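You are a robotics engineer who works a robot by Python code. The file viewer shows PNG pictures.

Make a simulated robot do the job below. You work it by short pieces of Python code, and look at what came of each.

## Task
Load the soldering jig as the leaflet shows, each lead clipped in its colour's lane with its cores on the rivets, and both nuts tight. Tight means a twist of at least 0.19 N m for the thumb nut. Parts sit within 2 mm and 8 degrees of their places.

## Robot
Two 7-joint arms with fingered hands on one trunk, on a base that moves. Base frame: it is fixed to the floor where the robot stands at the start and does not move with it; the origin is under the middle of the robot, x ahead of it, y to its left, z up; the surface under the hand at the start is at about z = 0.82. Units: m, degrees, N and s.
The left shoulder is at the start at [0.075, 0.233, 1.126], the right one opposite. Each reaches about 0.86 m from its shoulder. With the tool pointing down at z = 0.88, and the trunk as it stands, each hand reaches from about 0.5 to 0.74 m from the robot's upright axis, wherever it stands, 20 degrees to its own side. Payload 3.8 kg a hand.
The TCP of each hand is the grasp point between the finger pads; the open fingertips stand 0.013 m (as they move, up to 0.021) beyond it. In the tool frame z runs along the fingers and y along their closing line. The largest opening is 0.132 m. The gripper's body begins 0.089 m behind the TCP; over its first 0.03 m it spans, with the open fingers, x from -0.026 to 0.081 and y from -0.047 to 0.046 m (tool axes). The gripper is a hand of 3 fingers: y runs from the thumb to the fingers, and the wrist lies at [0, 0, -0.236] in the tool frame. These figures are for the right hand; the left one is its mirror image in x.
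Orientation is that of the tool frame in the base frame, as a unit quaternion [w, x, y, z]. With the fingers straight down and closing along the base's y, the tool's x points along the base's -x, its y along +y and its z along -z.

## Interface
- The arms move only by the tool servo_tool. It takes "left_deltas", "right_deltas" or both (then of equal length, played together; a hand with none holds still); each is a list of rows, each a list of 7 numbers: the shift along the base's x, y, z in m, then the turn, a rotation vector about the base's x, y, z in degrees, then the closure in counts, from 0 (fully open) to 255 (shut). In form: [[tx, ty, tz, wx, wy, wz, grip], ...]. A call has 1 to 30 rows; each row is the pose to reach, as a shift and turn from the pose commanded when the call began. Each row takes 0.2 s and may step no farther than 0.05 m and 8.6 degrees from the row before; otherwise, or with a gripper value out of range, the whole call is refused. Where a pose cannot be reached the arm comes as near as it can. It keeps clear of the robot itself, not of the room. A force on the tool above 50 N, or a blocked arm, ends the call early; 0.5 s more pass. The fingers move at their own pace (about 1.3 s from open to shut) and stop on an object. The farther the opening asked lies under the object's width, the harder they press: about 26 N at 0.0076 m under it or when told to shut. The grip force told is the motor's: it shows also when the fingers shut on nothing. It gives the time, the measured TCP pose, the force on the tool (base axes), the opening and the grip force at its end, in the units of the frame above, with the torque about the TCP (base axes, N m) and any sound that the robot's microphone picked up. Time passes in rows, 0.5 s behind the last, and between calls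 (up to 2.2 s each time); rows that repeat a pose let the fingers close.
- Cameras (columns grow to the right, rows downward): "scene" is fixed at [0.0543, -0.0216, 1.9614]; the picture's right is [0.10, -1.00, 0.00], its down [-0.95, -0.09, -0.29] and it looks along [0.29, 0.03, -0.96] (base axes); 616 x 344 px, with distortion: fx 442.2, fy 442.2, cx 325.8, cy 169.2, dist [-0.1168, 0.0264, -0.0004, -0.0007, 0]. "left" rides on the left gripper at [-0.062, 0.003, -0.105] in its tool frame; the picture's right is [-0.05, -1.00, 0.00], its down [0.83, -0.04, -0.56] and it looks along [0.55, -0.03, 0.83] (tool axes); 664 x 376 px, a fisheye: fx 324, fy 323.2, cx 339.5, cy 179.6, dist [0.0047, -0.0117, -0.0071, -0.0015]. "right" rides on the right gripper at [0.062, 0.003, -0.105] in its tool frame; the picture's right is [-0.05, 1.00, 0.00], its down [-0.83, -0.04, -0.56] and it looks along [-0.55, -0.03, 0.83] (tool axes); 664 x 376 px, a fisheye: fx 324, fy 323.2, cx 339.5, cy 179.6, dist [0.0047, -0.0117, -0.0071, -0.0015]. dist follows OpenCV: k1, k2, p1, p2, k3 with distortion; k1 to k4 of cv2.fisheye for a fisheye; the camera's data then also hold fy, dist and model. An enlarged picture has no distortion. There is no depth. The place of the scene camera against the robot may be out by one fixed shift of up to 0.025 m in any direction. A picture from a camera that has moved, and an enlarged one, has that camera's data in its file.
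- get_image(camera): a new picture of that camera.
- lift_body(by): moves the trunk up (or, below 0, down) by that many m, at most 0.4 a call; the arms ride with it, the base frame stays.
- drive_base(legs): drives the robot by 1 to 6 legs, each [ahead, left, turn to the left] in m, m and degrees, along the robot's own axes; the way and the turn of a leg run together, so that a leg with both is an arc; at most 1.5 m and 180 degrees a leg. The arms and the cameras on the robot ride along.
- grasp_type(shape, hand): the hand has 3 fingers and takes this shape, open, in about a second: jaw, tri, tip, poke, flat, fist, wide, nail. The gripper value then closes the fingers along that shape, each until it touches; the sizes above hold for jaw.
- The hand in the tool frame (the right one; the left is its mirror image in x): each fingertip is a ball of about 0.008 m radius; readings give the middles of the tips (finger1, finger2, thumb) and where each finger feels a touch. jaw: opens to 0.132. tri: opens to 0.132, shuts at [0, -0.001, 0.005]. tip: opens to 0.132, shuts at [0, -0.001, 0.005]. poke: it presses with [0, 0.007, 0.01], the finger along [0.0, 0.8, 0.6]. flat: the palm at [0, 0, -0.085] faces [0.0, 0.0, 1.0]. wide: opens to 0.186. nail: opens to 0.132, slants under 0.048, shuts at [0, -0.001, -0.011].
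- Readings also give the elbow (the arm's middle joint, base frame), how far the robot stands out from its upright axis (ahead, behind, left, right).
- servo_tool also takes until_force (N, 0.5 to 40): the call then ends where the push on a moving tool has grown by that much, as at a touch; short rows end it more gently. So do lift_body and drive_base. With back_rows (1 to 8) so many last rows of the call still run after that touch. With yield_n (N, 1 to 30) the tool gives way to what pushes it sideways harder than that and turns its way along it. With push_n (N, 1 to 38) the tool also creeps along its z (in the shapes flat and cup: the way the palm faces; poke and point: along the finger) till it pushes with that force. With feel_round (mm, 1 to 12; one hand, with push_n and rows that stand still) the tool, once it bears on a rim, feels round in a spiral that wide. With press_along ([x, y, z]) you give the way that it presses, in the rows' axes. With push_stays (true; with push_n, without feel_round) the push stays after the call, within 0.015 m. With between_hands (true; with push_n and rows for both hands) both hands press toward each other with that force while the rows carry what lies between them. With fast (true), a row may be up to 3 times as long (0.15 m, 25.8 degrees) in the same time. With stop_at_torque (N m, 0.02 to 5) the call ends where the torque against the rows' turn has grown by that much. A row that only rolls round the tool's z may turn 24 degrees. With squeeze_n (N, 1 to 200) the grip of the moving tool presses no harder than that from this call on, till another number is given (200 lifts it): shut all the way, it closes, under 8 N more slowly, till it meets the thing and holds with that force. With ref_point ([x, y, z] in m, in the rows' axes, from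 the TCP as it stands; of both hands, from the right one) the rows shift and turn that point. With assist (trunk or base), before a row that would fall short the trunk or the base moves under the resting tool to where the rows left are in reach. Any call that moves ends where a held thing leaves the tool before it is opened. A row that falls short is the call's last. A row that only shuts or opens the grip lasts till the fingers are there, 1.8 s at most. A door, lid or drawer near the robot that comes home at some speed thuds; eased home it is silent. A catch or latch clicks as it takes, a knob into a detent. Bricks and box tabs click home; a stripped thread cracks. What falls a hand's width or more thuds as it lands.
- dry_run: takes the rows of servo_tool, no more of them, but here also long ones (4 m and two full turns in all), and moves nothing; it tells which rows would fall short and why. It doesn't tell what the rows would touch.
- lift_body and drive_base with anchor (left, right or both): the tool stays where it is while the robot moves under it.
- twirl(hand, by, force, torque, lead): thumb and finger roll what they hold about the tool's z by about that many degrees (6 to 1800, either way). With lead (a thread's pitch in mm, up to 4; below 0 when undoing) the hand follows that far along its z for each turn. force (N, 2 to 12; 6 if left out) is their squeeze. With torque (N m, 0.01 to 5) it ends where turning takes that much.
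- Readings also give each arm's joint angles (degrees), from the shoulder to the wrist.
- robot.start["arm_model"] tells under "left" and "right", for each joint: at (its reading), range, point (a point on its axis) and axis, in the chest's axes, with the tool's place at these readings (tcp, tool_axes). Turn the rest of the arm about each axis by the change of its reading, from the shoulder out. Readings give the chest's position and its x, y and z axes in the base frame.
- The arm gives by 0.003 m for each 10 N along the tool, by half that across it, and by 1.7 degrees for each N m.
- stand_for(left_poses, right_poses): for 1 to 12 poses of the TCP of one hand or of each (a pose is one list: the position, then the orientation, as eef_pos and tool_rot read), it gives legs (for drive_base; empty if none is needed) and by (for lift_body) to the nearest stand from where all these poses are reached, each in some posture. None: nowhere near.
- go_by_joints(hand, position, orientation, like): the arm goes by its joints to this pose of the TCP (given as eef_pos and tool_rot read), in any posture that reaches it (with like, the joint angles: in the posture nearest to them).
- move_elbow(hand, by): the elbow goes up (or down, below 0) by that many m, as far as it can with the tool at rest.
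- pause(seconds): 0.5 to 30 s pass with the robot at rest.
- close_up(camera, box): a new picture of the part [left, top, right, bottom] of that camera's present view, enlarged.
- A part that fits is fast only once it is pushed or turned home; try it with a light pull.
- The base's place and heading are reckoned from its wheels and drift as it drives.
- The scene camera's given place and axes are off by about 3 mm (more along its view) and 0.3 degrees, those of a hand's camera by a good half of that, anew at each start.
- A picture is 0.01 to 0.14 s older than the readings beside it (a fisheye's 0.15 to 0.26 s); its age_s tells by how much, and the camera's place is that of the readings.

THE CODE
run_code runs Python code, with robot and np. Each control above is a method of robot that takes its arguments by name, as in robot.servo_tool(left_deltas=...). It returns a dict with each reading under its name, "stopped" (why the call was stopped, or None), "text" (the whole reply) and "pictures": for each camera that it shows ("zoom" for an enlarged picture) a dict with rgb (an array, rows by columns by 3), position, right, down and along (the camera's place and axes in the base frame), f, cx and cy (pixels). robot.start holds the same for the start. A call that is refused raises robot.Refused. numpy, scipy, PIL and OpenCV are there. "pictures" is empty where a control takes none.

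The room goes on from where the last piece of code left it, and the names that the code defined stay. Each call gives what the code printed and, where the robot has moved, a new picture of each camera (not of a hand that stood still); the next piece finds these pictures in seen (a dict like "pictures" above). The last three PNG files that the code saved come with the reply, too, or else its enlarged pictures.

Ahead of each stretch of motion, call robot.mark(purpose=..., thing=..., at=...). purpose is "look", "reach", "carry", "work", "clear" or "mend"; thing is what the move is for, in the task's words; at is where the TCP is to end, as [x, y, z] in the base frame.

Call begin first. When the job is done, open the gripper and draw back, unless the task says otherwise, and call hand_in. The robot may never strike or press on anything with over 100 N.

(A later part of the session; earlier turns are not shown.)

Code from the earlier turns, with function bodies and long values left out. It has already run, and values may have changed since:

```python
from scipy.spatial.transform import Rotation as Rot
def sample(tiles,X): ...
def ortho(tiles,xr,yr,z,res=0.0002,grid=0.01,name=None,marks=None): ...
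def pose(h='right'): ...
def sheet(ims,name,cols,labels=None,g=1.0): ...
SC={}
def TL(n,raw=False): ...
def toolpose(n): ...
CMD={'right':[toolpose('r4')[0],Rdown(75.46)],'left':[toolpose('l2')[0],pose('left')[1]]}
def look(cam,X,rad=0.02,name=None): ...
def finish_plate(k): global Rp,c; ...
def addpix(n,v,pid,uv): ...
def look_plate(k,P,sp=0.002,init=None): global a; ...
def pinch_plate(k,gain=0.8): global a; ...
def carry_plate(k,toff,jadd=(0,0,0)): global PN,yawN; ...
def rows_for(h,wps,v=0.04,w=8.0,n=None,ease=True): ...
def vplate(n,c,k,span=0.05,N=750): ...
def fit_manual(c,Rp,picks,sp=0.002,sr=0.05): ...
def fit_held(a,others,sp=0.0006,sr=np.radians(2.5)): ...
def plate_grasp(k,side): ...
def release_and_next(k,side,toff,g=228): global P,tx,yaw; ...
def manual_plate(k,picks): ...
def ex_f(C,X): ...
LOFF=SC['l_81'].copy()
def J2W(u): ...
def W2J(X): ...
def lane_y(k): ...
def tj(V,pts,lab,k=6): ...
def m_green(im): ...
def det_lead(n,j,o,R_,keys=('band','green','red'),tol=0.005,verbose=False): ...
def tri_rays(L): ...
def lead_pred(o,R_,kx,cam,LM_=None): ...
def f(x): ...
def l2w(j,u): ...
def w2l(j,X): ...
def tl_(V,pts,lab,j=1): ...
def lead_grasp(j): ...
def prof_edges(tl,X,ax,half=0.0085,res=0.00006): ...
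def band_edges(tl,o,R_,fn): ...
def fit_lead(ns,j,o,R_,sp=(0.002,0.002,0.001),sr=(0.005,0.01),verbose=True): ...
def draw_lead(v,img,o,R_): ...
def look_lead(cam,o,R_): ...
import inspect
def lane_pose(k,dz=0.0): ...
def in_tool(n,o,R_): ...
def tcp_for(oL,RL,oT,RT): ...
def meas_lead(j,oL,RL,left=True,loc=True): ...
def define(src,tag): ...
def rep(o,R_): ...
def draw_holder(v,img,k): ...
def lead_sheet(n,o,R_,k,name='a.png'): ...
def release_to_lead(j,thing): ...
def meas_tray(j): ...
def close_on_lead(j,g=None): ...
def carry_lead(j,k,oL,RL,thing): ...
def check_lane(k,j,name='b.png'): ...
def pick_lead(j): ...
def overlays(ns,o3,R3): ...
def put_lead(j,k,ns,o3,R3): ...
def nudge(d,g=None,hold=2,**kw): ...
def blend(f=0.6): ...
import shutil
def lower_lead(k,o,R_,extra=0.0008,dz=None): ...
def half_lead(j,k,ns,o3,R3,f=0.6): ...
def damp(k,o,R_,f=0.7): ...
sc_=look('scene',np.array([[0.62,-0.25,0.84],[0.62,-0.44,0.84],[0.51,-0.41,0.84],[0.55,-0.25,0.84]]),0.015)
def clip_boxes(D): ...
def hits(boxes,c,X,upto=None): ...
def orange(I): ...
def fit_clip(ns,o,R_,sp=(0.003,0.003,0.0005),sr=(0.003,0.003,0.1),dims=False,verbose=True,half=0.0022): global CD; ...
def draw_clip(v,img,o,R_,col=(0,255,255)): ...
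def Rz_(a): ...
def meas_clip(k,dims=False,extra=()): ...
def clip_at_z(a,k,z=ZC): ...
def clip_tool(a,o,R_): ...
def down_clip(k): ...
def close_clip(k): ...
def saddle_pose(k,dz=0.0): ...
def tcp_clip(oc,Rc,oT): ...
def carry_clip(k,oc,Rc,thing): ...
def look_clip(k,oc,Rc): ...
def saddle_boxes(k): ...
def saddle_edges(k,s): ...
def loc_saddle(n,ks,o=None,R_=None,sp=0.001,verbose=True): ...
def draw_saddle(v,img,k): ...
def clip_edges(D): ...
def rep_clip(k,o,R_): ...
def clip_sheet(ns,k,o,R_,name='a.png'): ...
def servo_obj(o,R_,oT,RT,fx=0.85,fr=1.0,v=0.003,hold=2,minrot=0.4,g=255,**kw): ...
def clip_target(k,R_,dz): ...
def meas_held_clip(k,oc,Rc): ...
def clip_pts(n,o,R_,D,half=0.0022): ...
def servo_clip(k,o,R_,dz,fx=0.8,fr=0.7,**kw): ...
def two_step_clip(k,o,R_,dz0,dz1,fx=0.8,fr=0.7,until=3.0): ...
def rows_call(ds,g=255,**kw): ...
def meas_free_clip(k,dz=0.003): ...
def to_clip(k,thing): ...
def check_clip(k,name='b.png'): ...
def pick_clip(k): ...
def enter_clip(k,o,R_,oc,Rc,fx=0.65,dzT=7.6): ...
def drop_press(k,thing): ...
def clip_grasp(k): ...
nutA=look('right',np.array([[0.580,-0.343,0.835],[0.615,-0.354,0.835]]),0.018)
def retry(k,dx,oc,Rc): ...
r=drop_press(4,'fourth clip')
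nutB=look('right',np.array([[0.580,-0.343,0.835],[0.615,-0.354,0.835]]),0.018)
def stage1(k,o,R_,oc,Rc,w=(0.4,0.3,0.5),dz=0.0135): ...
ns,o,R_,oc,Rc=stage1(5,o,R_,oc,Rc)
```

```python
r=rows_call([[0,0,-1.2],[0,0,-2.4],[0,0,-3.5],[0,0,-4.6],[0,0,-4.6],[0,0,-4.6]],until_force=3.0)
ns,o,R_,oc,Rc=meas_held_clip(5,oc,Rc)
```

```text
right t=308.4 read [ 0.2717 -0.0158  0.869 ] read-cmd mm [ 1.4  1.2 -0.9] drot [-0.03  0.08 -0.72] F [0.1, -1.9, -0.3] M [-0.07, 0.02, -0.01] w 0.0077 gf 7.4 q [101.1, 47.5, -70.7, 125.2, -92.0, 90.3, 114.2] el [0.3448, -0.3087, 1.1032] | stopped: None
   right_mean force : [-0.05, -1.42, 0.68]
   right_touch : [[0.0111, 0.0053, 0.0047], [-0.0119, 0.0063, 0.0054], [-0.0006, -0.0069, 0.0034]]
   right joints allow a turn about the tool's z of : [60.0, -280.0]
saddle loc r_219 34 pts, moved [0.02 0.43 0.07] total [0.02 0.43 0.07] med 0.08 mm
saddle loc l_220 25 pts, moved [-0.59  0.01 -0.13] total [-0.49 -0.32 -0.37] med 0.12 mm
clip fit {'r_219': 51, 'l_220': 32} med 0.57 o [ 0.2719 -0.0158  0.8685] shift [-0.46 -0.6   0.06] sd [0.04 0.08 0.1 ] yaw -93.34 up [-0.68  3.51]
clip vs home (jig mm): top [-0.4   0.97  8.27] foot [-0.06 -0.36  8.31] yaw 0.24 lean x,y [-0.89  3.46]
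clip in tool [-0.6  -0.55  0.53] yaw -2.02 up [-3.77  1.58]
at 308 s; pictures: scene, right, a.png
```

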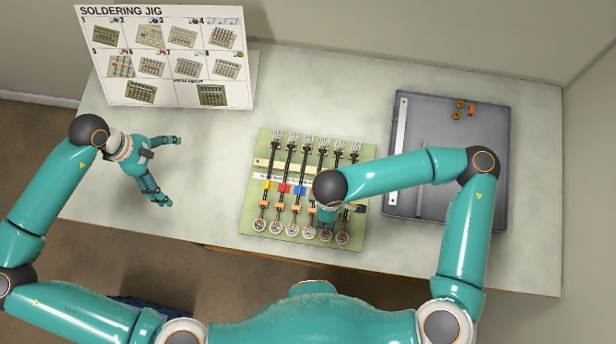

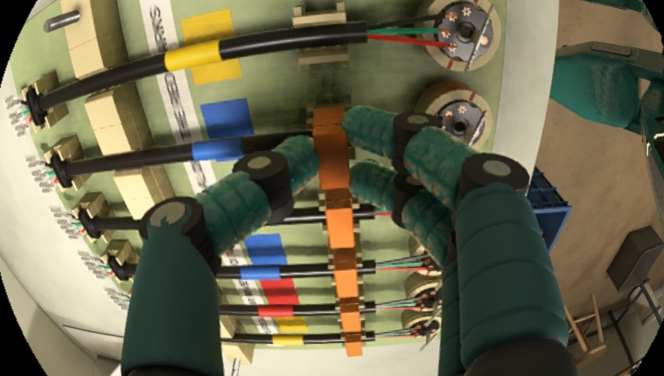

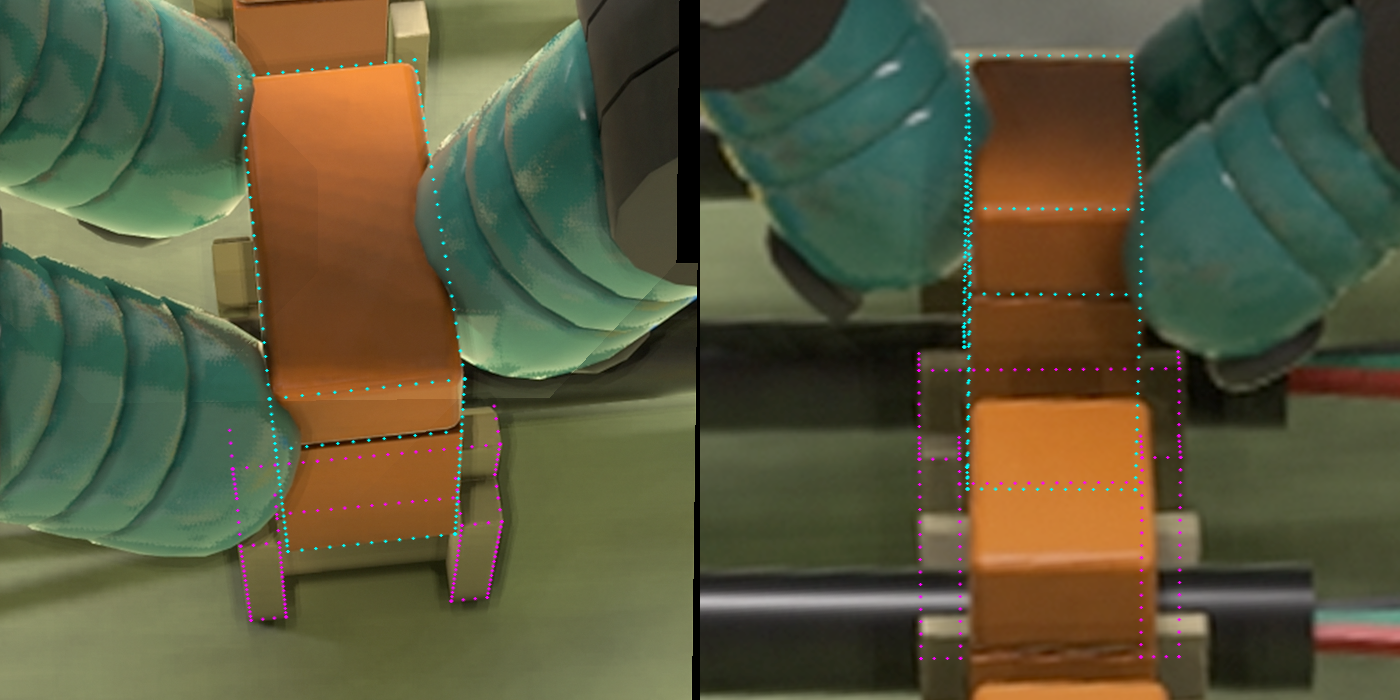

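```python
r=drop_press(5,'fifth clip'); assert 'snap' in str(r.get('heard'))
shutil.copy('a.png','c.png')
```

```text
right t=309.5 read [ 0.2717 -0.0154  0.8689] read-cmd mm [ 1.4  1.6 -1. ] drot [-0.03  0.08 -0.72] F [-0.9, -0.5, 0.0] M [0.05, 0.01, 0.01] w 0.0155 gf 0.0 q [101.1, 47.5, -70.7, 125.2, -92.1, 90.2, 114.2] el [0.3448, -0.3087, 1.1032] | stopped: None
   right_mean force : [0.11, -0.6, 0.43]
   right joints allow a turn about the tool's z of : [60.0, -280.0]
   tips [[0.0118, 0.0152, 0.0051], [-0.0123, 0.0164, 0.0061], [-0.0003, -0.0176, 0.0041]]
saddle loc r_221 33 pts, moved [0.13 0.51 0.09] total [0.13 0.51 0.09] med 0.09 mm
saddle loc l_222 24 pts, moved [-0.65  0.01 -0.05] total [-0.56 -0.31 -0.29] med 0.12 mm
clip fit {'r_221': 98, 'l_222': 51} med 0.57 o [ 0.2719 -0.0169  0.8607] shift [-0.38 -0.13  0.54] sd [0.03 0.09 0.11] yaw 86.48 up [-0.07 -0.11]
clip vs home (jig mm): top [-0.37 -0.16  0.54] foot [-0.35 -0.11  0.54] yaw 0.06 lean x,y [-0.06 -0.12]
clip in tool [ 1.   -0.62  8.19] yaw -1.88 up [-0.24  0.64]
right t=311.8 read [ 0.2725 -0.017   0.8797] read-cmd mm [1.6 0.6 0.5] drot [-0.09 -0.24 -0.39] F [0.8, -0.3, 0.0] M [-0.04, 0.0, 0.02] w 0.0001 gf 7.4 q [102.1, 47.8, -70.0, 125.5, -90.9, 91.1, 112.6] el [0.3411, -0.3064, 1.1092] | stopped: None
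   right joints allow a turn about the tool's z of : [60.0, -280.0]
right t=314.0 read [ 0.2739 -0.0161  0.8745] read-cmd mm [ 3.   1.5 11.3] drot [-0.01 -0.32 -0.39] F [0.3, -0.3, 3.9] M [0.02, 0.0, 0.0] w 0.0001 gf 5.3 q [101.6, 47.5, -70.3, 125.4, -91.7, 91.0, 112.6] el [0.3418, -0.3103, 1.105] | stopped: stopped in row 9 (right hand): the force on the tool changed by as much as was asked; the commanded pose now lies on the row's line, as far along as the tool got
   right joints allow a turn about the tool's z of : [60.0, -280.0]
   heard : snap
   stopped in row 9 (right hand) : the force on the tool changed by as much as was asked; the commanded pose now lies on the row's line, as far along as the tool got
at 314 s; pictures: scene, right, a.png, c.png
```

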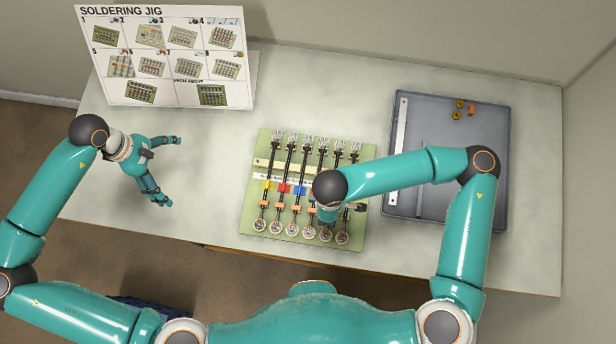

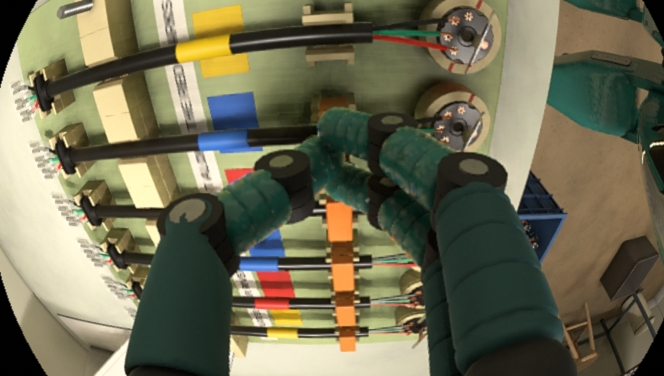

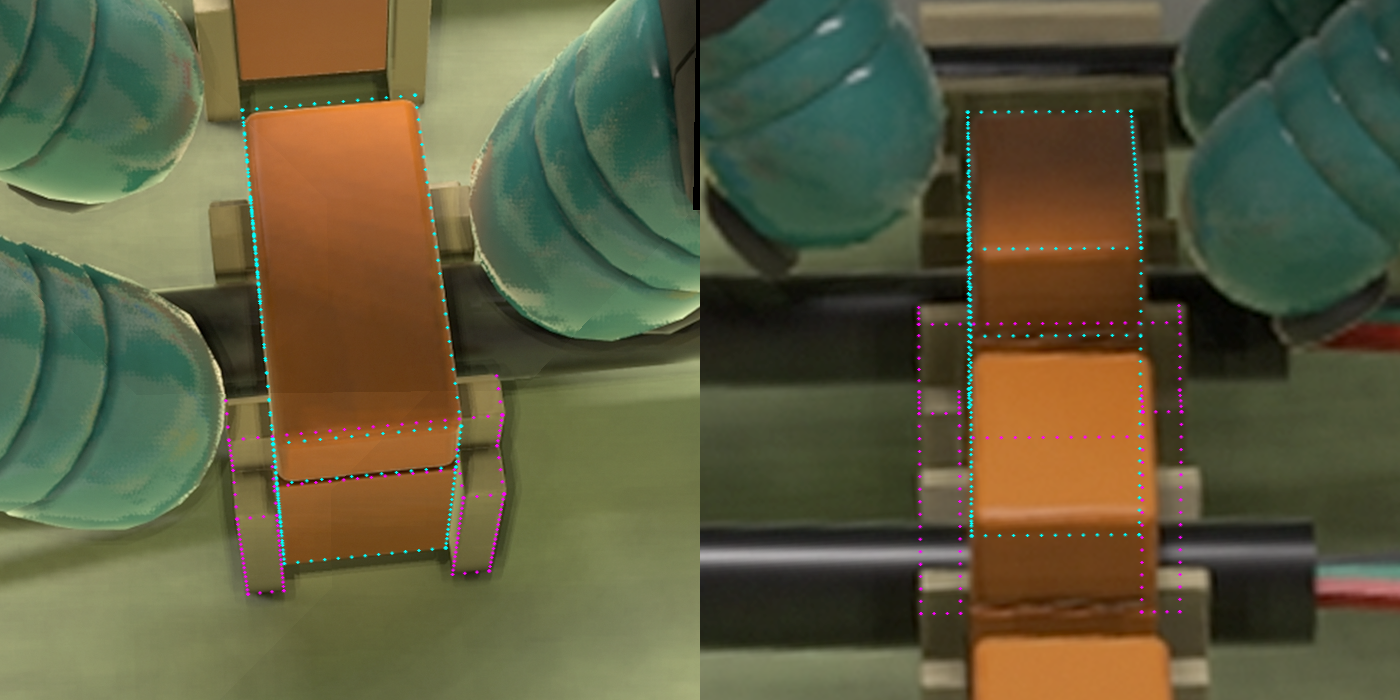

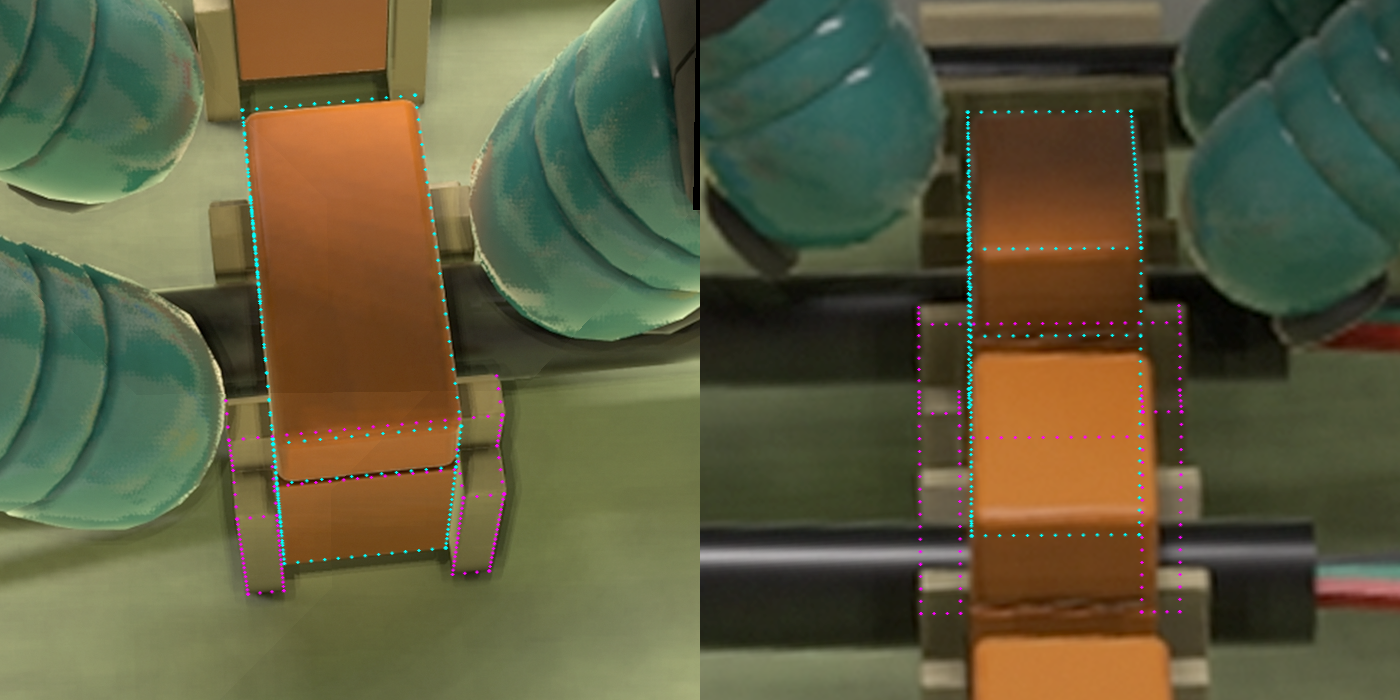

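```python
def hole_c(n,c,z,half=0.007):
    xs=np.arange(-half,half,0.00005); XX,YY=np.meshgrid(c[0]+xs,c[1]+xs,indexing='ij'); I=sample(TL(n),np.c_[XX.ravel(),YY.ravel(),np.full(XX.size,z)]).reshape(len(xs),len(xs),3)
    return I.astype(np.uint8)[::-1,::-1]
ims=[]
for n in (nutA,nutB,sc_):
    ims.append(np.array(ortho(TL(n),(0.56,0.635),(-0.372,-0.325),0.8385,res=0.0001,grid=0.005)))
sheet(ims,'a.png',3,g=0.9); print([TL(n)[0]['position'] for n in (nutA,nutB,sc_)])
```

```text
[array([ 0.5456, -0.2503,  0.9792]), array([ 0.6565, -0.434 ,  0.9787]), array([ 0.0621, -0.0295,  1.9479])]
at 314 s; pictures: a.png
```

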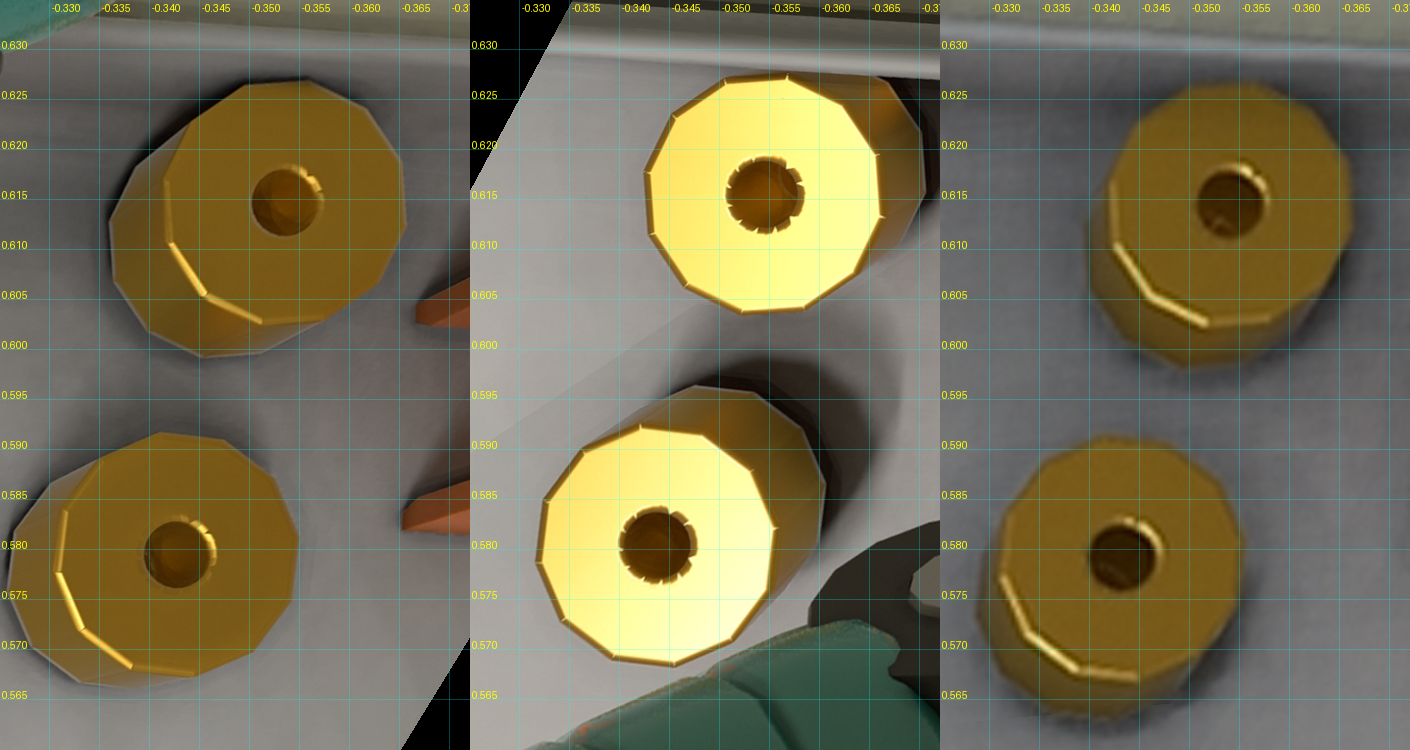

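```python
NUT={1:np.array([0.5797,-0.3433,0.8377]),2:np.array([0.615,-0.3541,0.8377])}
GC=217; CMD['right'][0][:2]+=[0.001,0.0005]
a=to_clip(4,'sixth clip'); check_clip(5)
nutC=look('right',np.array([[0.580,-0.343,0.835],[0.615,-0.354,0.835]]),0.018)
```

```text
[ 0.5974 -0.3839  0.8493] 176.18705132878804
right t=318.2 read [ 0.5965 -0.3848  0.8739] read-cmd mm [-0.9 -0.9 -3.4] drot [ 0.11 -0.23 -0.38] F [-0.7, 0.5, 0.3] M [0.01, -0.01, 0.01] w 0.0191 gf 0.1 q [93.5, 67.0, -63.8, 48.2, -90.6, 90.4, -75.1] el [0.3001, -0.4146, 1.1113] | stopped: None
   right_mean force : [0.15, -0.23, -0.39]
   right joints allow a turn about the tool's z of : [240.0, -90.0]
clip fit {'r_223': 87} med 0.34 o [ 0.5977 -0.3826  0.8473] shift [ 0.26  0.85 -0.43] sd [0.13 0.03 0.32] yaw -3.84 up [0.11 0.07]
clip in tool [ 1.35 -2.02 27.63] yaw 0.42
clip fit {'r_223': 85} med 0.31 o [ 0.5976 -0.3825  0.847 ] shift [0.16 0.87 0.02] sd [0.08 0.03 0.17] yaw -3.83 up [0.1  0.09]
at 318 s; pictures: scene, right, a.png, b.png
```

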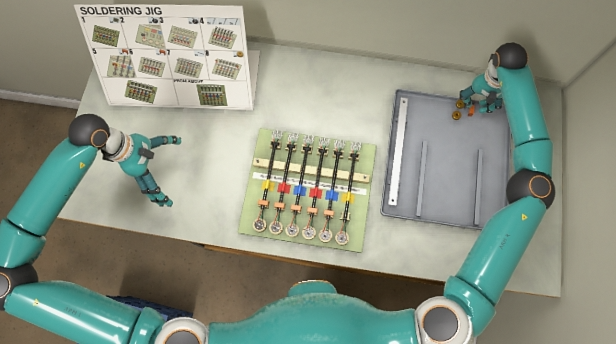

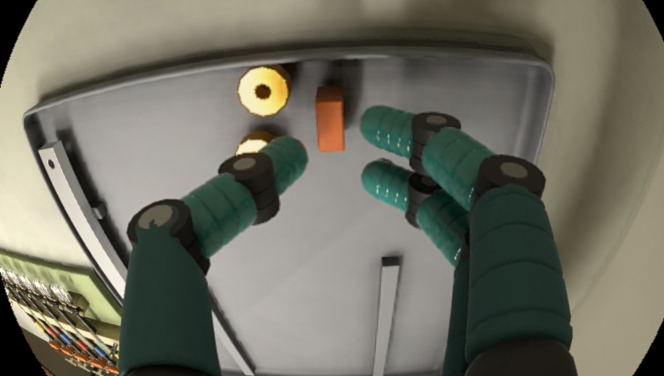

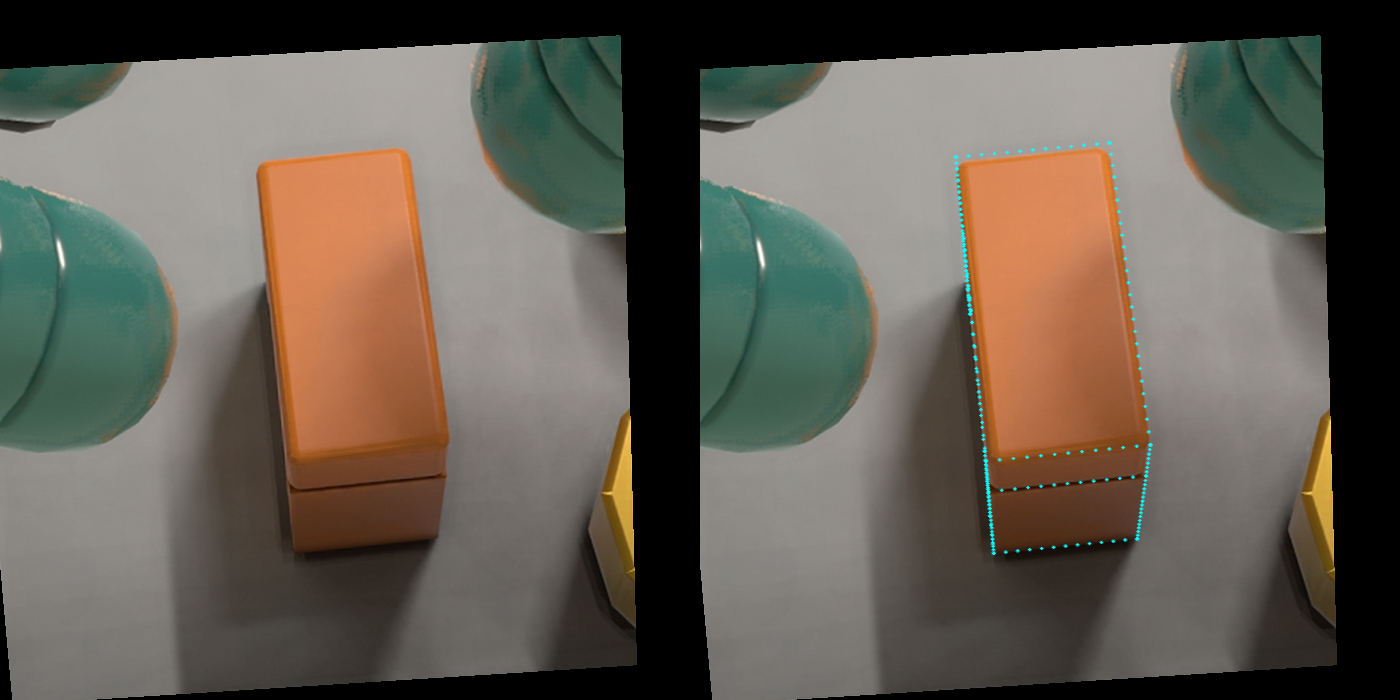

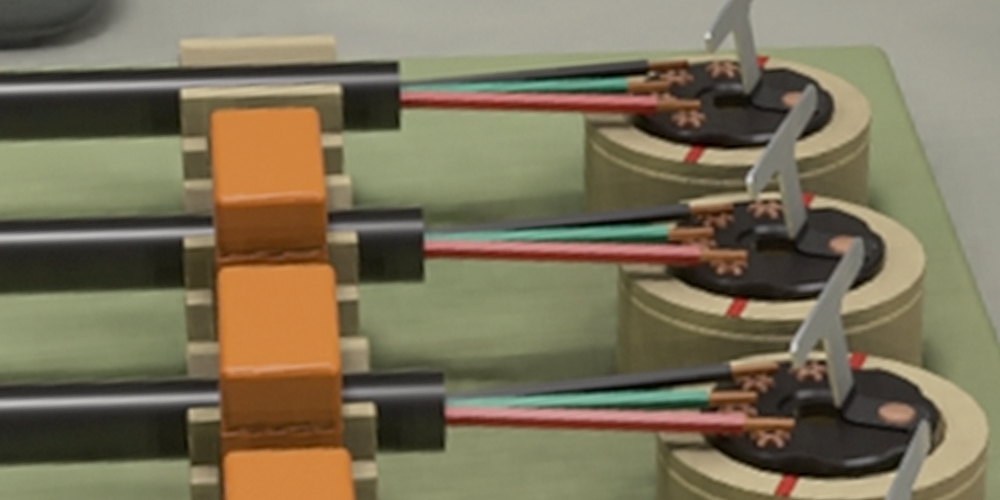

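```python
CMD['right'][0][2]-=0.0017; CG=np.array([0.0003,-0.0010,0.0018])
oc,Rc=pick_clip(4)
```

```text
right t=319.7 read [ 0.597 -0.384  0.849] read-cmd mm [-0.2 -0.5  0.2] drot [ 0.22 -0.24 -0.4 ] F [0.3, 0.4, -0.6] M [-0.01, -0.02, 0.0] w 0.0191 gf 0.0 q [91.2, 65.7, -64.0, 47.6, -90.7, 87.7, -75.2] el [0.303, -0.4131, 1.1004] | stopped: None
   right_mean force : [0.42, -0.01, 0.17]
   right joints allow a turn about the tool's z of : [240.0, -90.0]
clip fit {'r_226': 94} med 0.31 o [ 0.5969 -0.3829  0.8477] shift [-0.64 -0.39  0.7 ] sd [0.13 0.03 0.25] yaw -3.38 up [0.19 0.24]
clip in tool [ 0.57 -0.63  1.73] yaw -0.03 up [-0.14 -0.47]
right t=321.0 read [ 0.597  -0.384   0.8493] read-cmd mm [-0.2 -0.5  0.5] drot [ 0.22 -0.24 -0.4 ] F [0.1, 0.1, 0.3] M [0.0, 0.02, 0.0] w 0.0083 gf 7.0 q [91.2, 65.7, -64.0, 47.6, -90.7, 87.8, -75.2] el [0.303, -0.4131, 1.1004] | stopped: None
   right_mean force : [0.14, -0.14, 0.16]
   right_touch : [[0.0109, 0.0049, 0.0052], [-0.0117, 0.0055, 0.0045], [-0.0001, -0.0053, 0.0048]]
   right joints allow a turn about the tool's z of : [240.0, -90.0]
   tips [[0.0117, 0.0124, 0.0055], [-0.0121, 0.0132, 0.005], [0.0001, -0.0126, 0.0035]]
clip fit {'r_227': 75} med 0.48 o [ 0.5968 -0.3834  0.8483] shift [-0.11 -0.47  0.6 ] sd [0.16 0.05 0.29] yaw -0.87 up [ 0.24 -0.99]
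clip in tool [ 0.47 -0.21  1.37] yaw -2.54 up [-0.01  0.75]
at 321 s; pictures: scene, right, a.png
```

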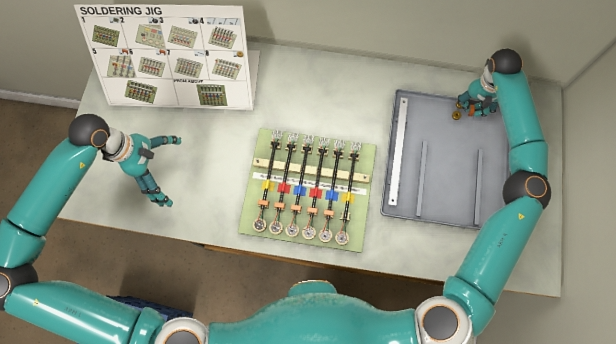

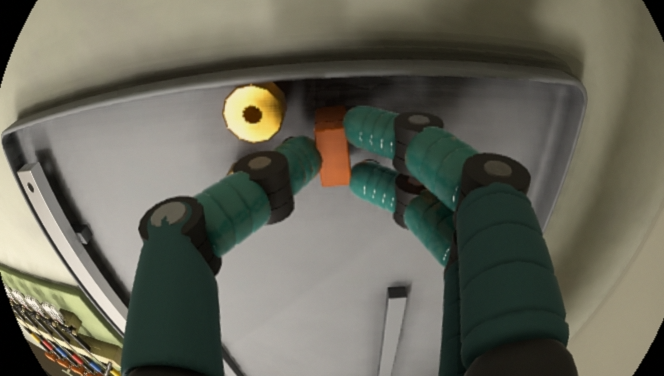

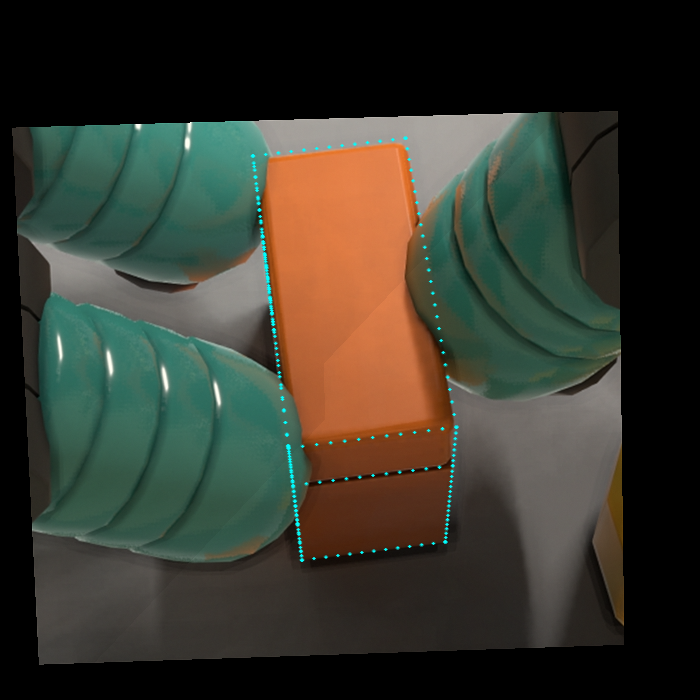

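```python
carry_clip(6,oc,Rc,'sixth clip')
ns,o,R_,oc,Rc=meas_held_clip(6,oc,Rc)
```

```text
clip heading at hover 86.41948916191183 [ 0.2695 -0.0582  0.8821]
right t=325.1 read [ 0.2699 -0.0567  0.884 ] read-cmd mm [0.4 1.5 1.9] drot [-0.03 -0.49 -0.37] F [-0.1, -0.4, 0.1] M [0.01, 0.02, 0.0] w 0.0081 gf 7.0 q [100.4, 55.4, -68.6, 131.4, -89.7, 90.5, 113.0] el [0.3313, -0.3524, 1.1156] | stopped: None
   right_mean force : [0.05, 0.15, -0.2]
   right_touch : [[0.0115, 0.0056, 0.0051], [-0.0128, 0.0061, 0.0049], [-0.0003, -0.0063, 0.0041]]
   right joints allow a turn about the tool's z of : [60.0, -280.0]
saddle loc r_228 49 pts, moved [ 0.01 -0.12 -1.47] total [ 0.01 -0.12 -1.47] med 0.10 mm
saddle loc l_229 27 pts, moved [-0.91  0.   -0.01] total [-0.81 -0.32 -0.25] med 0.10 mm
clip fit {'r_228': 65, 'l_229': 43} med 0.66 o [ 0.2702 -0.0569  0.882 ] shift [ 0.17  0.25 -0.59] sd [0.04 0.07 0.11] yaw -93.50 up [-0.9  -0.27]
clip vs home (jig mm): top [ 0.47  1.79 21.85] foot [ 0.81  1.92 21.85] yaw 0.08 lean x,y [-0.88 -0.33]
clip in tool [ 0.75 -0.26  0.93] yaw -2.19 up [-0.08  0.9 ]
at 325 s; pictures: scene, right, a.png
```

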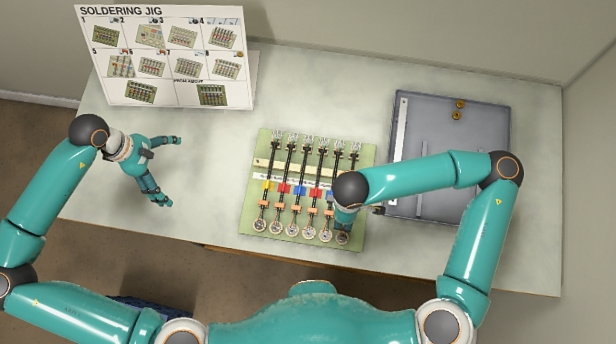

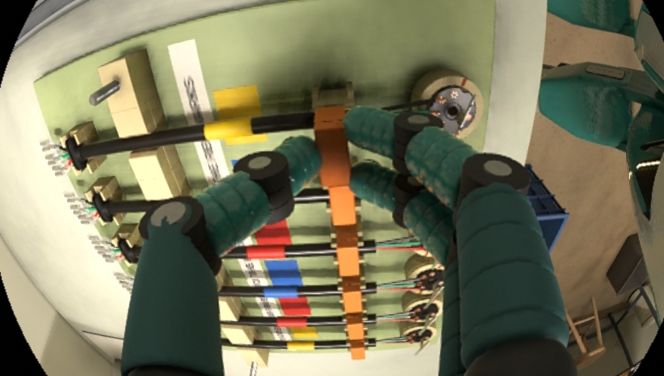

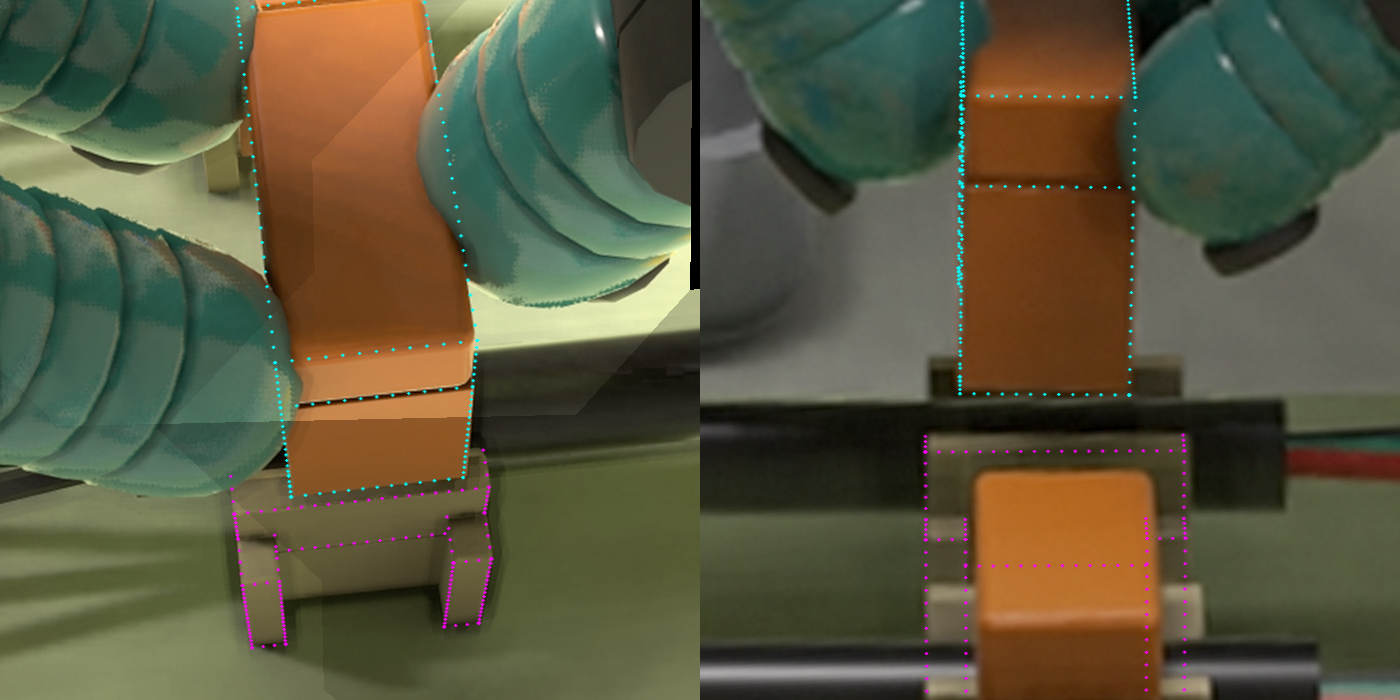

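```python
ns,o,R_,oc,Rc=stage1(6,o,R_,oc,Rc,w=(0.4,0.25,0.5))
```

```text
servo shift [-0.32 -1.17 -7.37] rot [0.   0.72 0.  ]
right t=326.5 read [ 0.2701 -0.0591  0.8761] read-cmd mm [0.9 0.3 1.4] drot [-0.02 -0.28 -0.45] F [-1.1, 0.2, -0.2] M [0.02, 0.01, 0.05] w 0.0081 gf 6.9 q [99.2, 55.7, -69.1, 131.1, -90.3, 89.9, 112.0] el [0.3307, -0.3532, 1.1092] | stopped: None
   right_mean force : [0.18, 0.3, 0.18]
   right_touch : [[0.0111, 0.0047, 0.0049], [-0.0122, 0.0054, 0.0054], [-0.0004, -0.0061, 0.004]]
   right joints allow a turn about the tool's z of : [60.0, -280.0]
saddle loc r_230 36 pts, moved [-0.36  0.12 -0.04] total [-0.36  0.12 -0.04] med 0.08 mm
saddle loc l_231 15 pts, moved [-0.05  0.   -0.01] total [ 0.05 -0.32 -0.25] med 0.28 mm
clip fit {'r_230': 47, 'l_231': 34} med 0.97 o [ 0.2702 -0.0598  0.8741] shift [-0.03  0.05 -1.02] sd [0.05 0.09 0.19] yaw -94.31 up [-3.5  -0.76]
clip vs home (jig mm): top [ 0.66 -1.08 13.97] foot [ 1.98 -0.71 14.01] yaw -0.73 lean x,y [-3.44 -0.97]
clip in tool [ 0.35 -0.26  1.78] yaw -1.34 up [0.86 4.14]
at 327 s; pictures: scene, right, a.png
```

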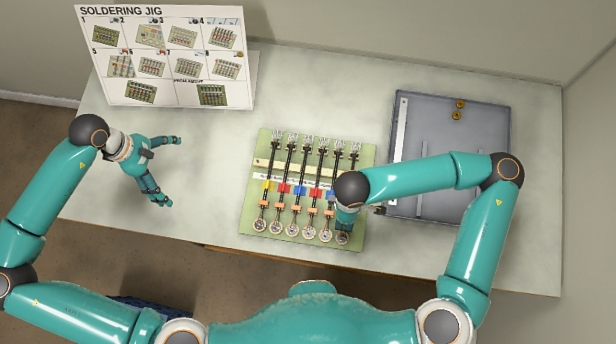

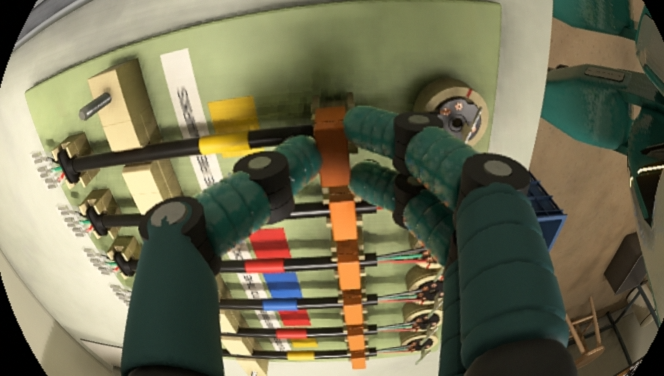

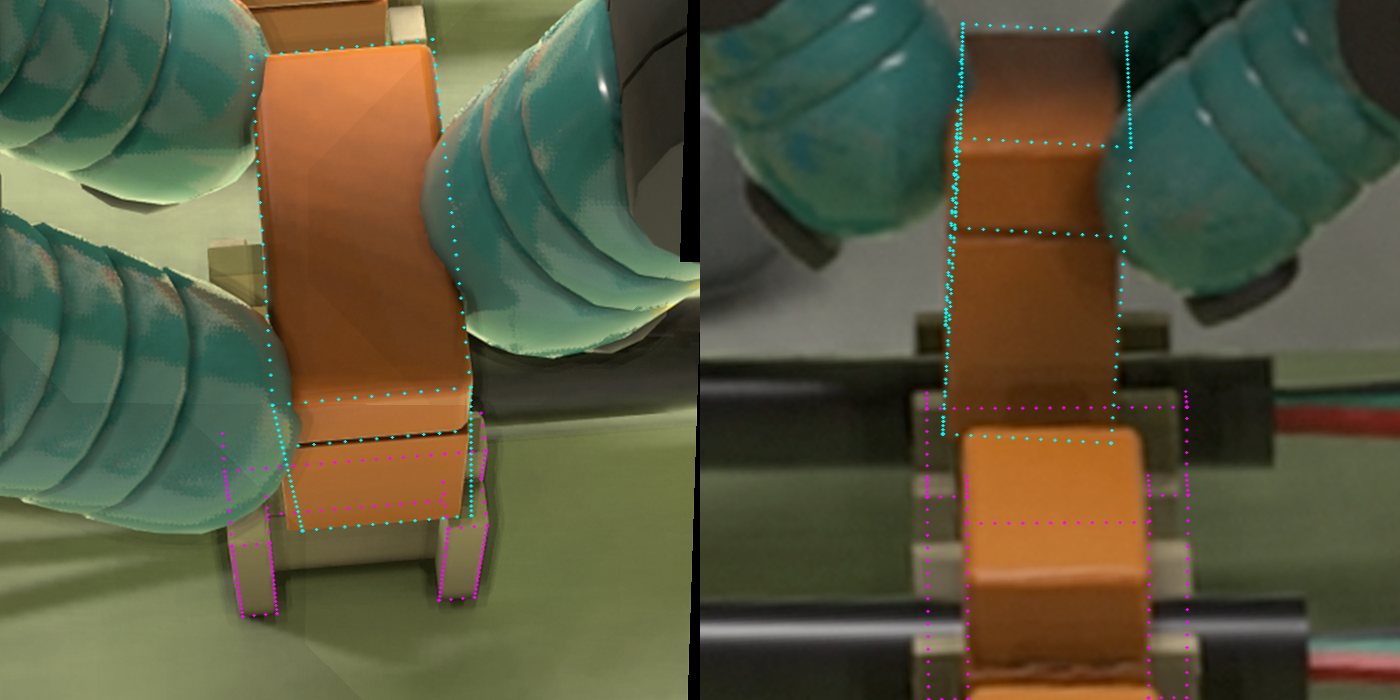

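```python
define(inspect.getsource(loc_saddle).replace("np.array([-0.00017,-0.00017","np.array([LDX,-0.00017"),'loc_saddle'); LDX=-0.001
SC[ns[1]]=LOFF.copy(); p,Rt=toolpose(ns[0]); o=p+Rt@np.array([0.0005,-0.0003,0.0015]); R_=Rt@Rot.from_euler('x',2.5,degrees=True).as_matrix()@Rc
R_=Rz_(np.degrees(np.arctan2(R_[1,0],R_[0,0])))
loc_saddle(ns[1],[6],o,R_)
o,R_=fit_clip(ns,o,R_,sp=(0.002,0.002,0.002),sr=(0.05,0.05,0.05)); rep_clip(6,o,R_); oc,Rc=clip_tool(ns[0],o,R_); clip_sheet(ns,6,o,R_)
```

```text
saddle loc l_231 23 pts, moved [-0.2  0.  -0. ] total [-0.93 -0.32 -0.25] med 0.12 mm
clip fit {'r_230': 50, 'l_231': 43} med 0.42 o [ 0.2703 -0.0599  0.8743] shift [ 0.02  0.08 -0.1 ] sd [0.04 0.1  0.22] yaw -93.99 up [-0.48 -0.85]
clip vs home (jig mm): top [ 0.71 -1.15 14.14] foot [ 0.87 -0.81 14.15] yaw -0.41 lean x,y [-0.43 -0.88]
clip in tool [ 0.42 -0.31  1.6 ] yaw -1.65 up [0.66 1.13]
at 327 s; pictures: a.png
```

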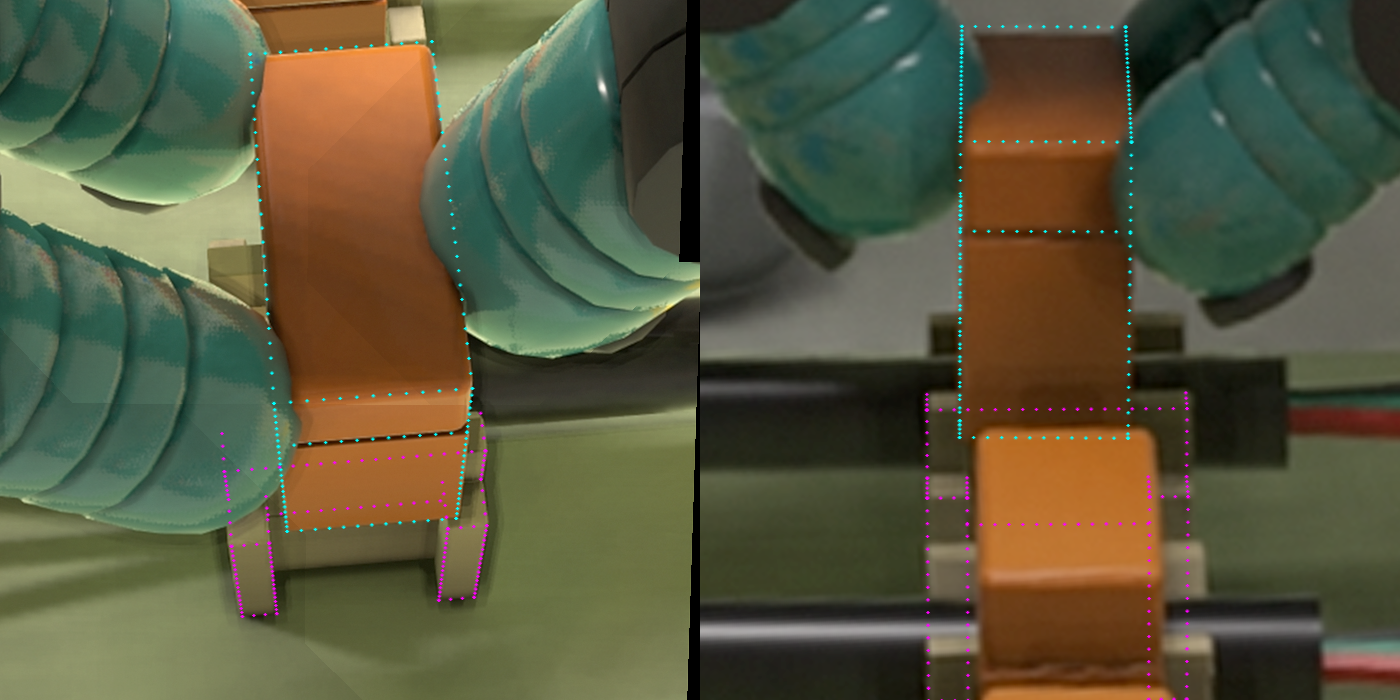

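```python
r=rows_call([[-0.65,0.4,-0.7],[-0.65,0.4,-1.3],[-0.65,0.4,-1.3]],until_force=3.0)
ns,o,R_,oc,Rc=meas_held_clip(6,oc,Rc)
```

```text
right t=327.3 read [ 0.27   -0.059   0.8742] read-cmd mm [ 1.5 -0.1  0.8] drot [-0.02 -0.28 -0.45] F [0.3, 0.4, 0.0] M [0.0, -0.02, -0.01] w 0.0081 gf 7.3 q [99.0, 55.5, -69.2, 131.1, -90.5, 89.9, 112.2] el [0.3299, -0.3542, 1.1095] | stopped: None
   right_touch : [[0.0119, 0.005, 0.005], [-0.0119, 0.0057, 0.0046], [0.0004, -0.0063, 0.0041]]
   right joints allow a turn about the tool's z of : [60.0, -280.0]
saddle loc r_232 35 pts, moved [-0.47  0.02 -0.13] total [-0.47  0.02 -0.13] med 0.09 mm
saddle loc l_233 21 pts, moved [-0.31  0.01 -0.05] total [-1.05 -0.31 -0.3 ] med 0.12 mm
clip fit {'r_232': 76, 'l_233': 41} med 0.61 o [ 0.2694 -0.0596  0.8735] shift [-0.81 -0.11  0.91] sd [0.04 0.21 0.46] yaw -93.42 up [ 0.05 -0.38]
clip vs home (jig mm): top [-0.15 -0.87 13.32] foot [-0.18 -0.73 13.32] yaw 0.16 lean x,y [ 0.07 -0.38]
clip in tool [ 0.58 -0.29  1.32] yaw -2.27 up [0.15 0.67]
at 327 s; pictures: scene, a.png
```

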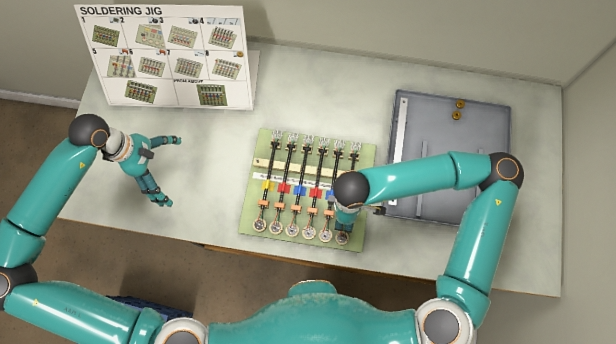

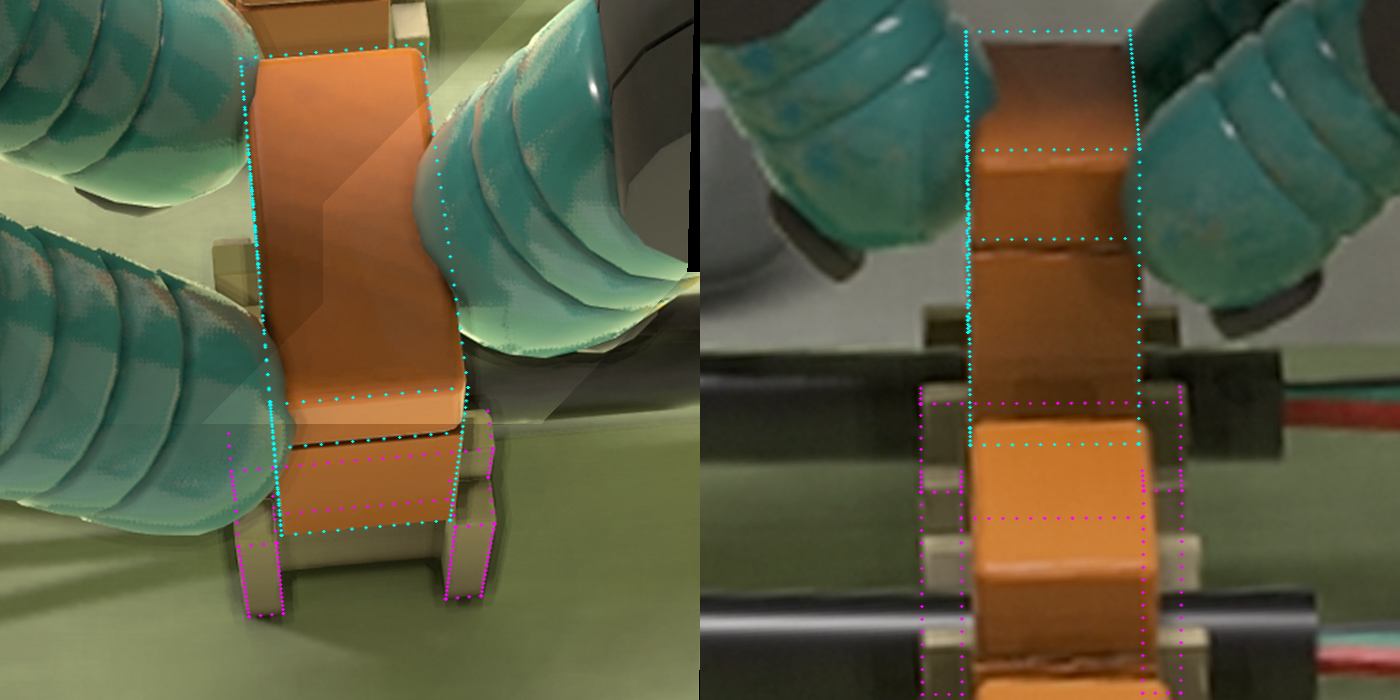

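```python
r=rows_call([[0,0,-1.2],[0,0,-2.4],[0,0,-3.6],[0,0,-4.7],[0,0,-4.7],[0,0,-4.7]],until_force=3.0)
oc=oc+[0,0,0.0006]
ns,o,R_,oc,Rc=meas_held_clip(6,oc,Rc)
```

```text
right t=328.7 read [ 0.2694 -0.0589  0.8707] read-cmd mm [0.9 0.  2. ] drot [-0.02 -0.28 -0.45] F [-0.4, -0.1, 0.8] M [0.0, -0.01, -0.01] w 0.0081 gf 7.2 q [98.6, 55.4, -69.5, 131.2, -91.2, 89.7, 112.3] el [0.3292, -0.3557, 1.1083] | stopped: None
   right_mean force : [0.06, 0.4, -0.16]
   right_touch : [[0.0113, 0.0048, 0.0054], [-0.0116, 0.0059, 0.005], [-0.0001, -0.0058, 0.0036]]
   right joints allow a turn about the tool's z of : [60.0, -280.0]
saddle loc r_234 33 pts, moved [-0.15  0.07 -0.15] total [-0.15  0.07 -0.15] med 0.08 mm
saddle loc l_235 21 pts, moved [-0.26  0.01 -0.04] total [-0.99 -0.31 -0.28] med 0.12 mm
clip fit {'r_234': 79, 'l_235': 45} med 0.82 o [ 0.269  -0.0592  0.8685] shift [-0.57  0.25 -0.25] sd [0.04 0.09 0.13] yaw -93.34 up [-0.17 -0.62]
clip vs home (jig mm): top [-0.57 -0.59  8.34] foot [-0.52 -0.35  8.34] yaw 0.24 lean x,y [-0.13 -0.63]
clip in tool [ 0.26 -0.37  2.02] yaw -2.32 up [0.41 0.87]
at 329 s; pictures: scene, right, a.png
```

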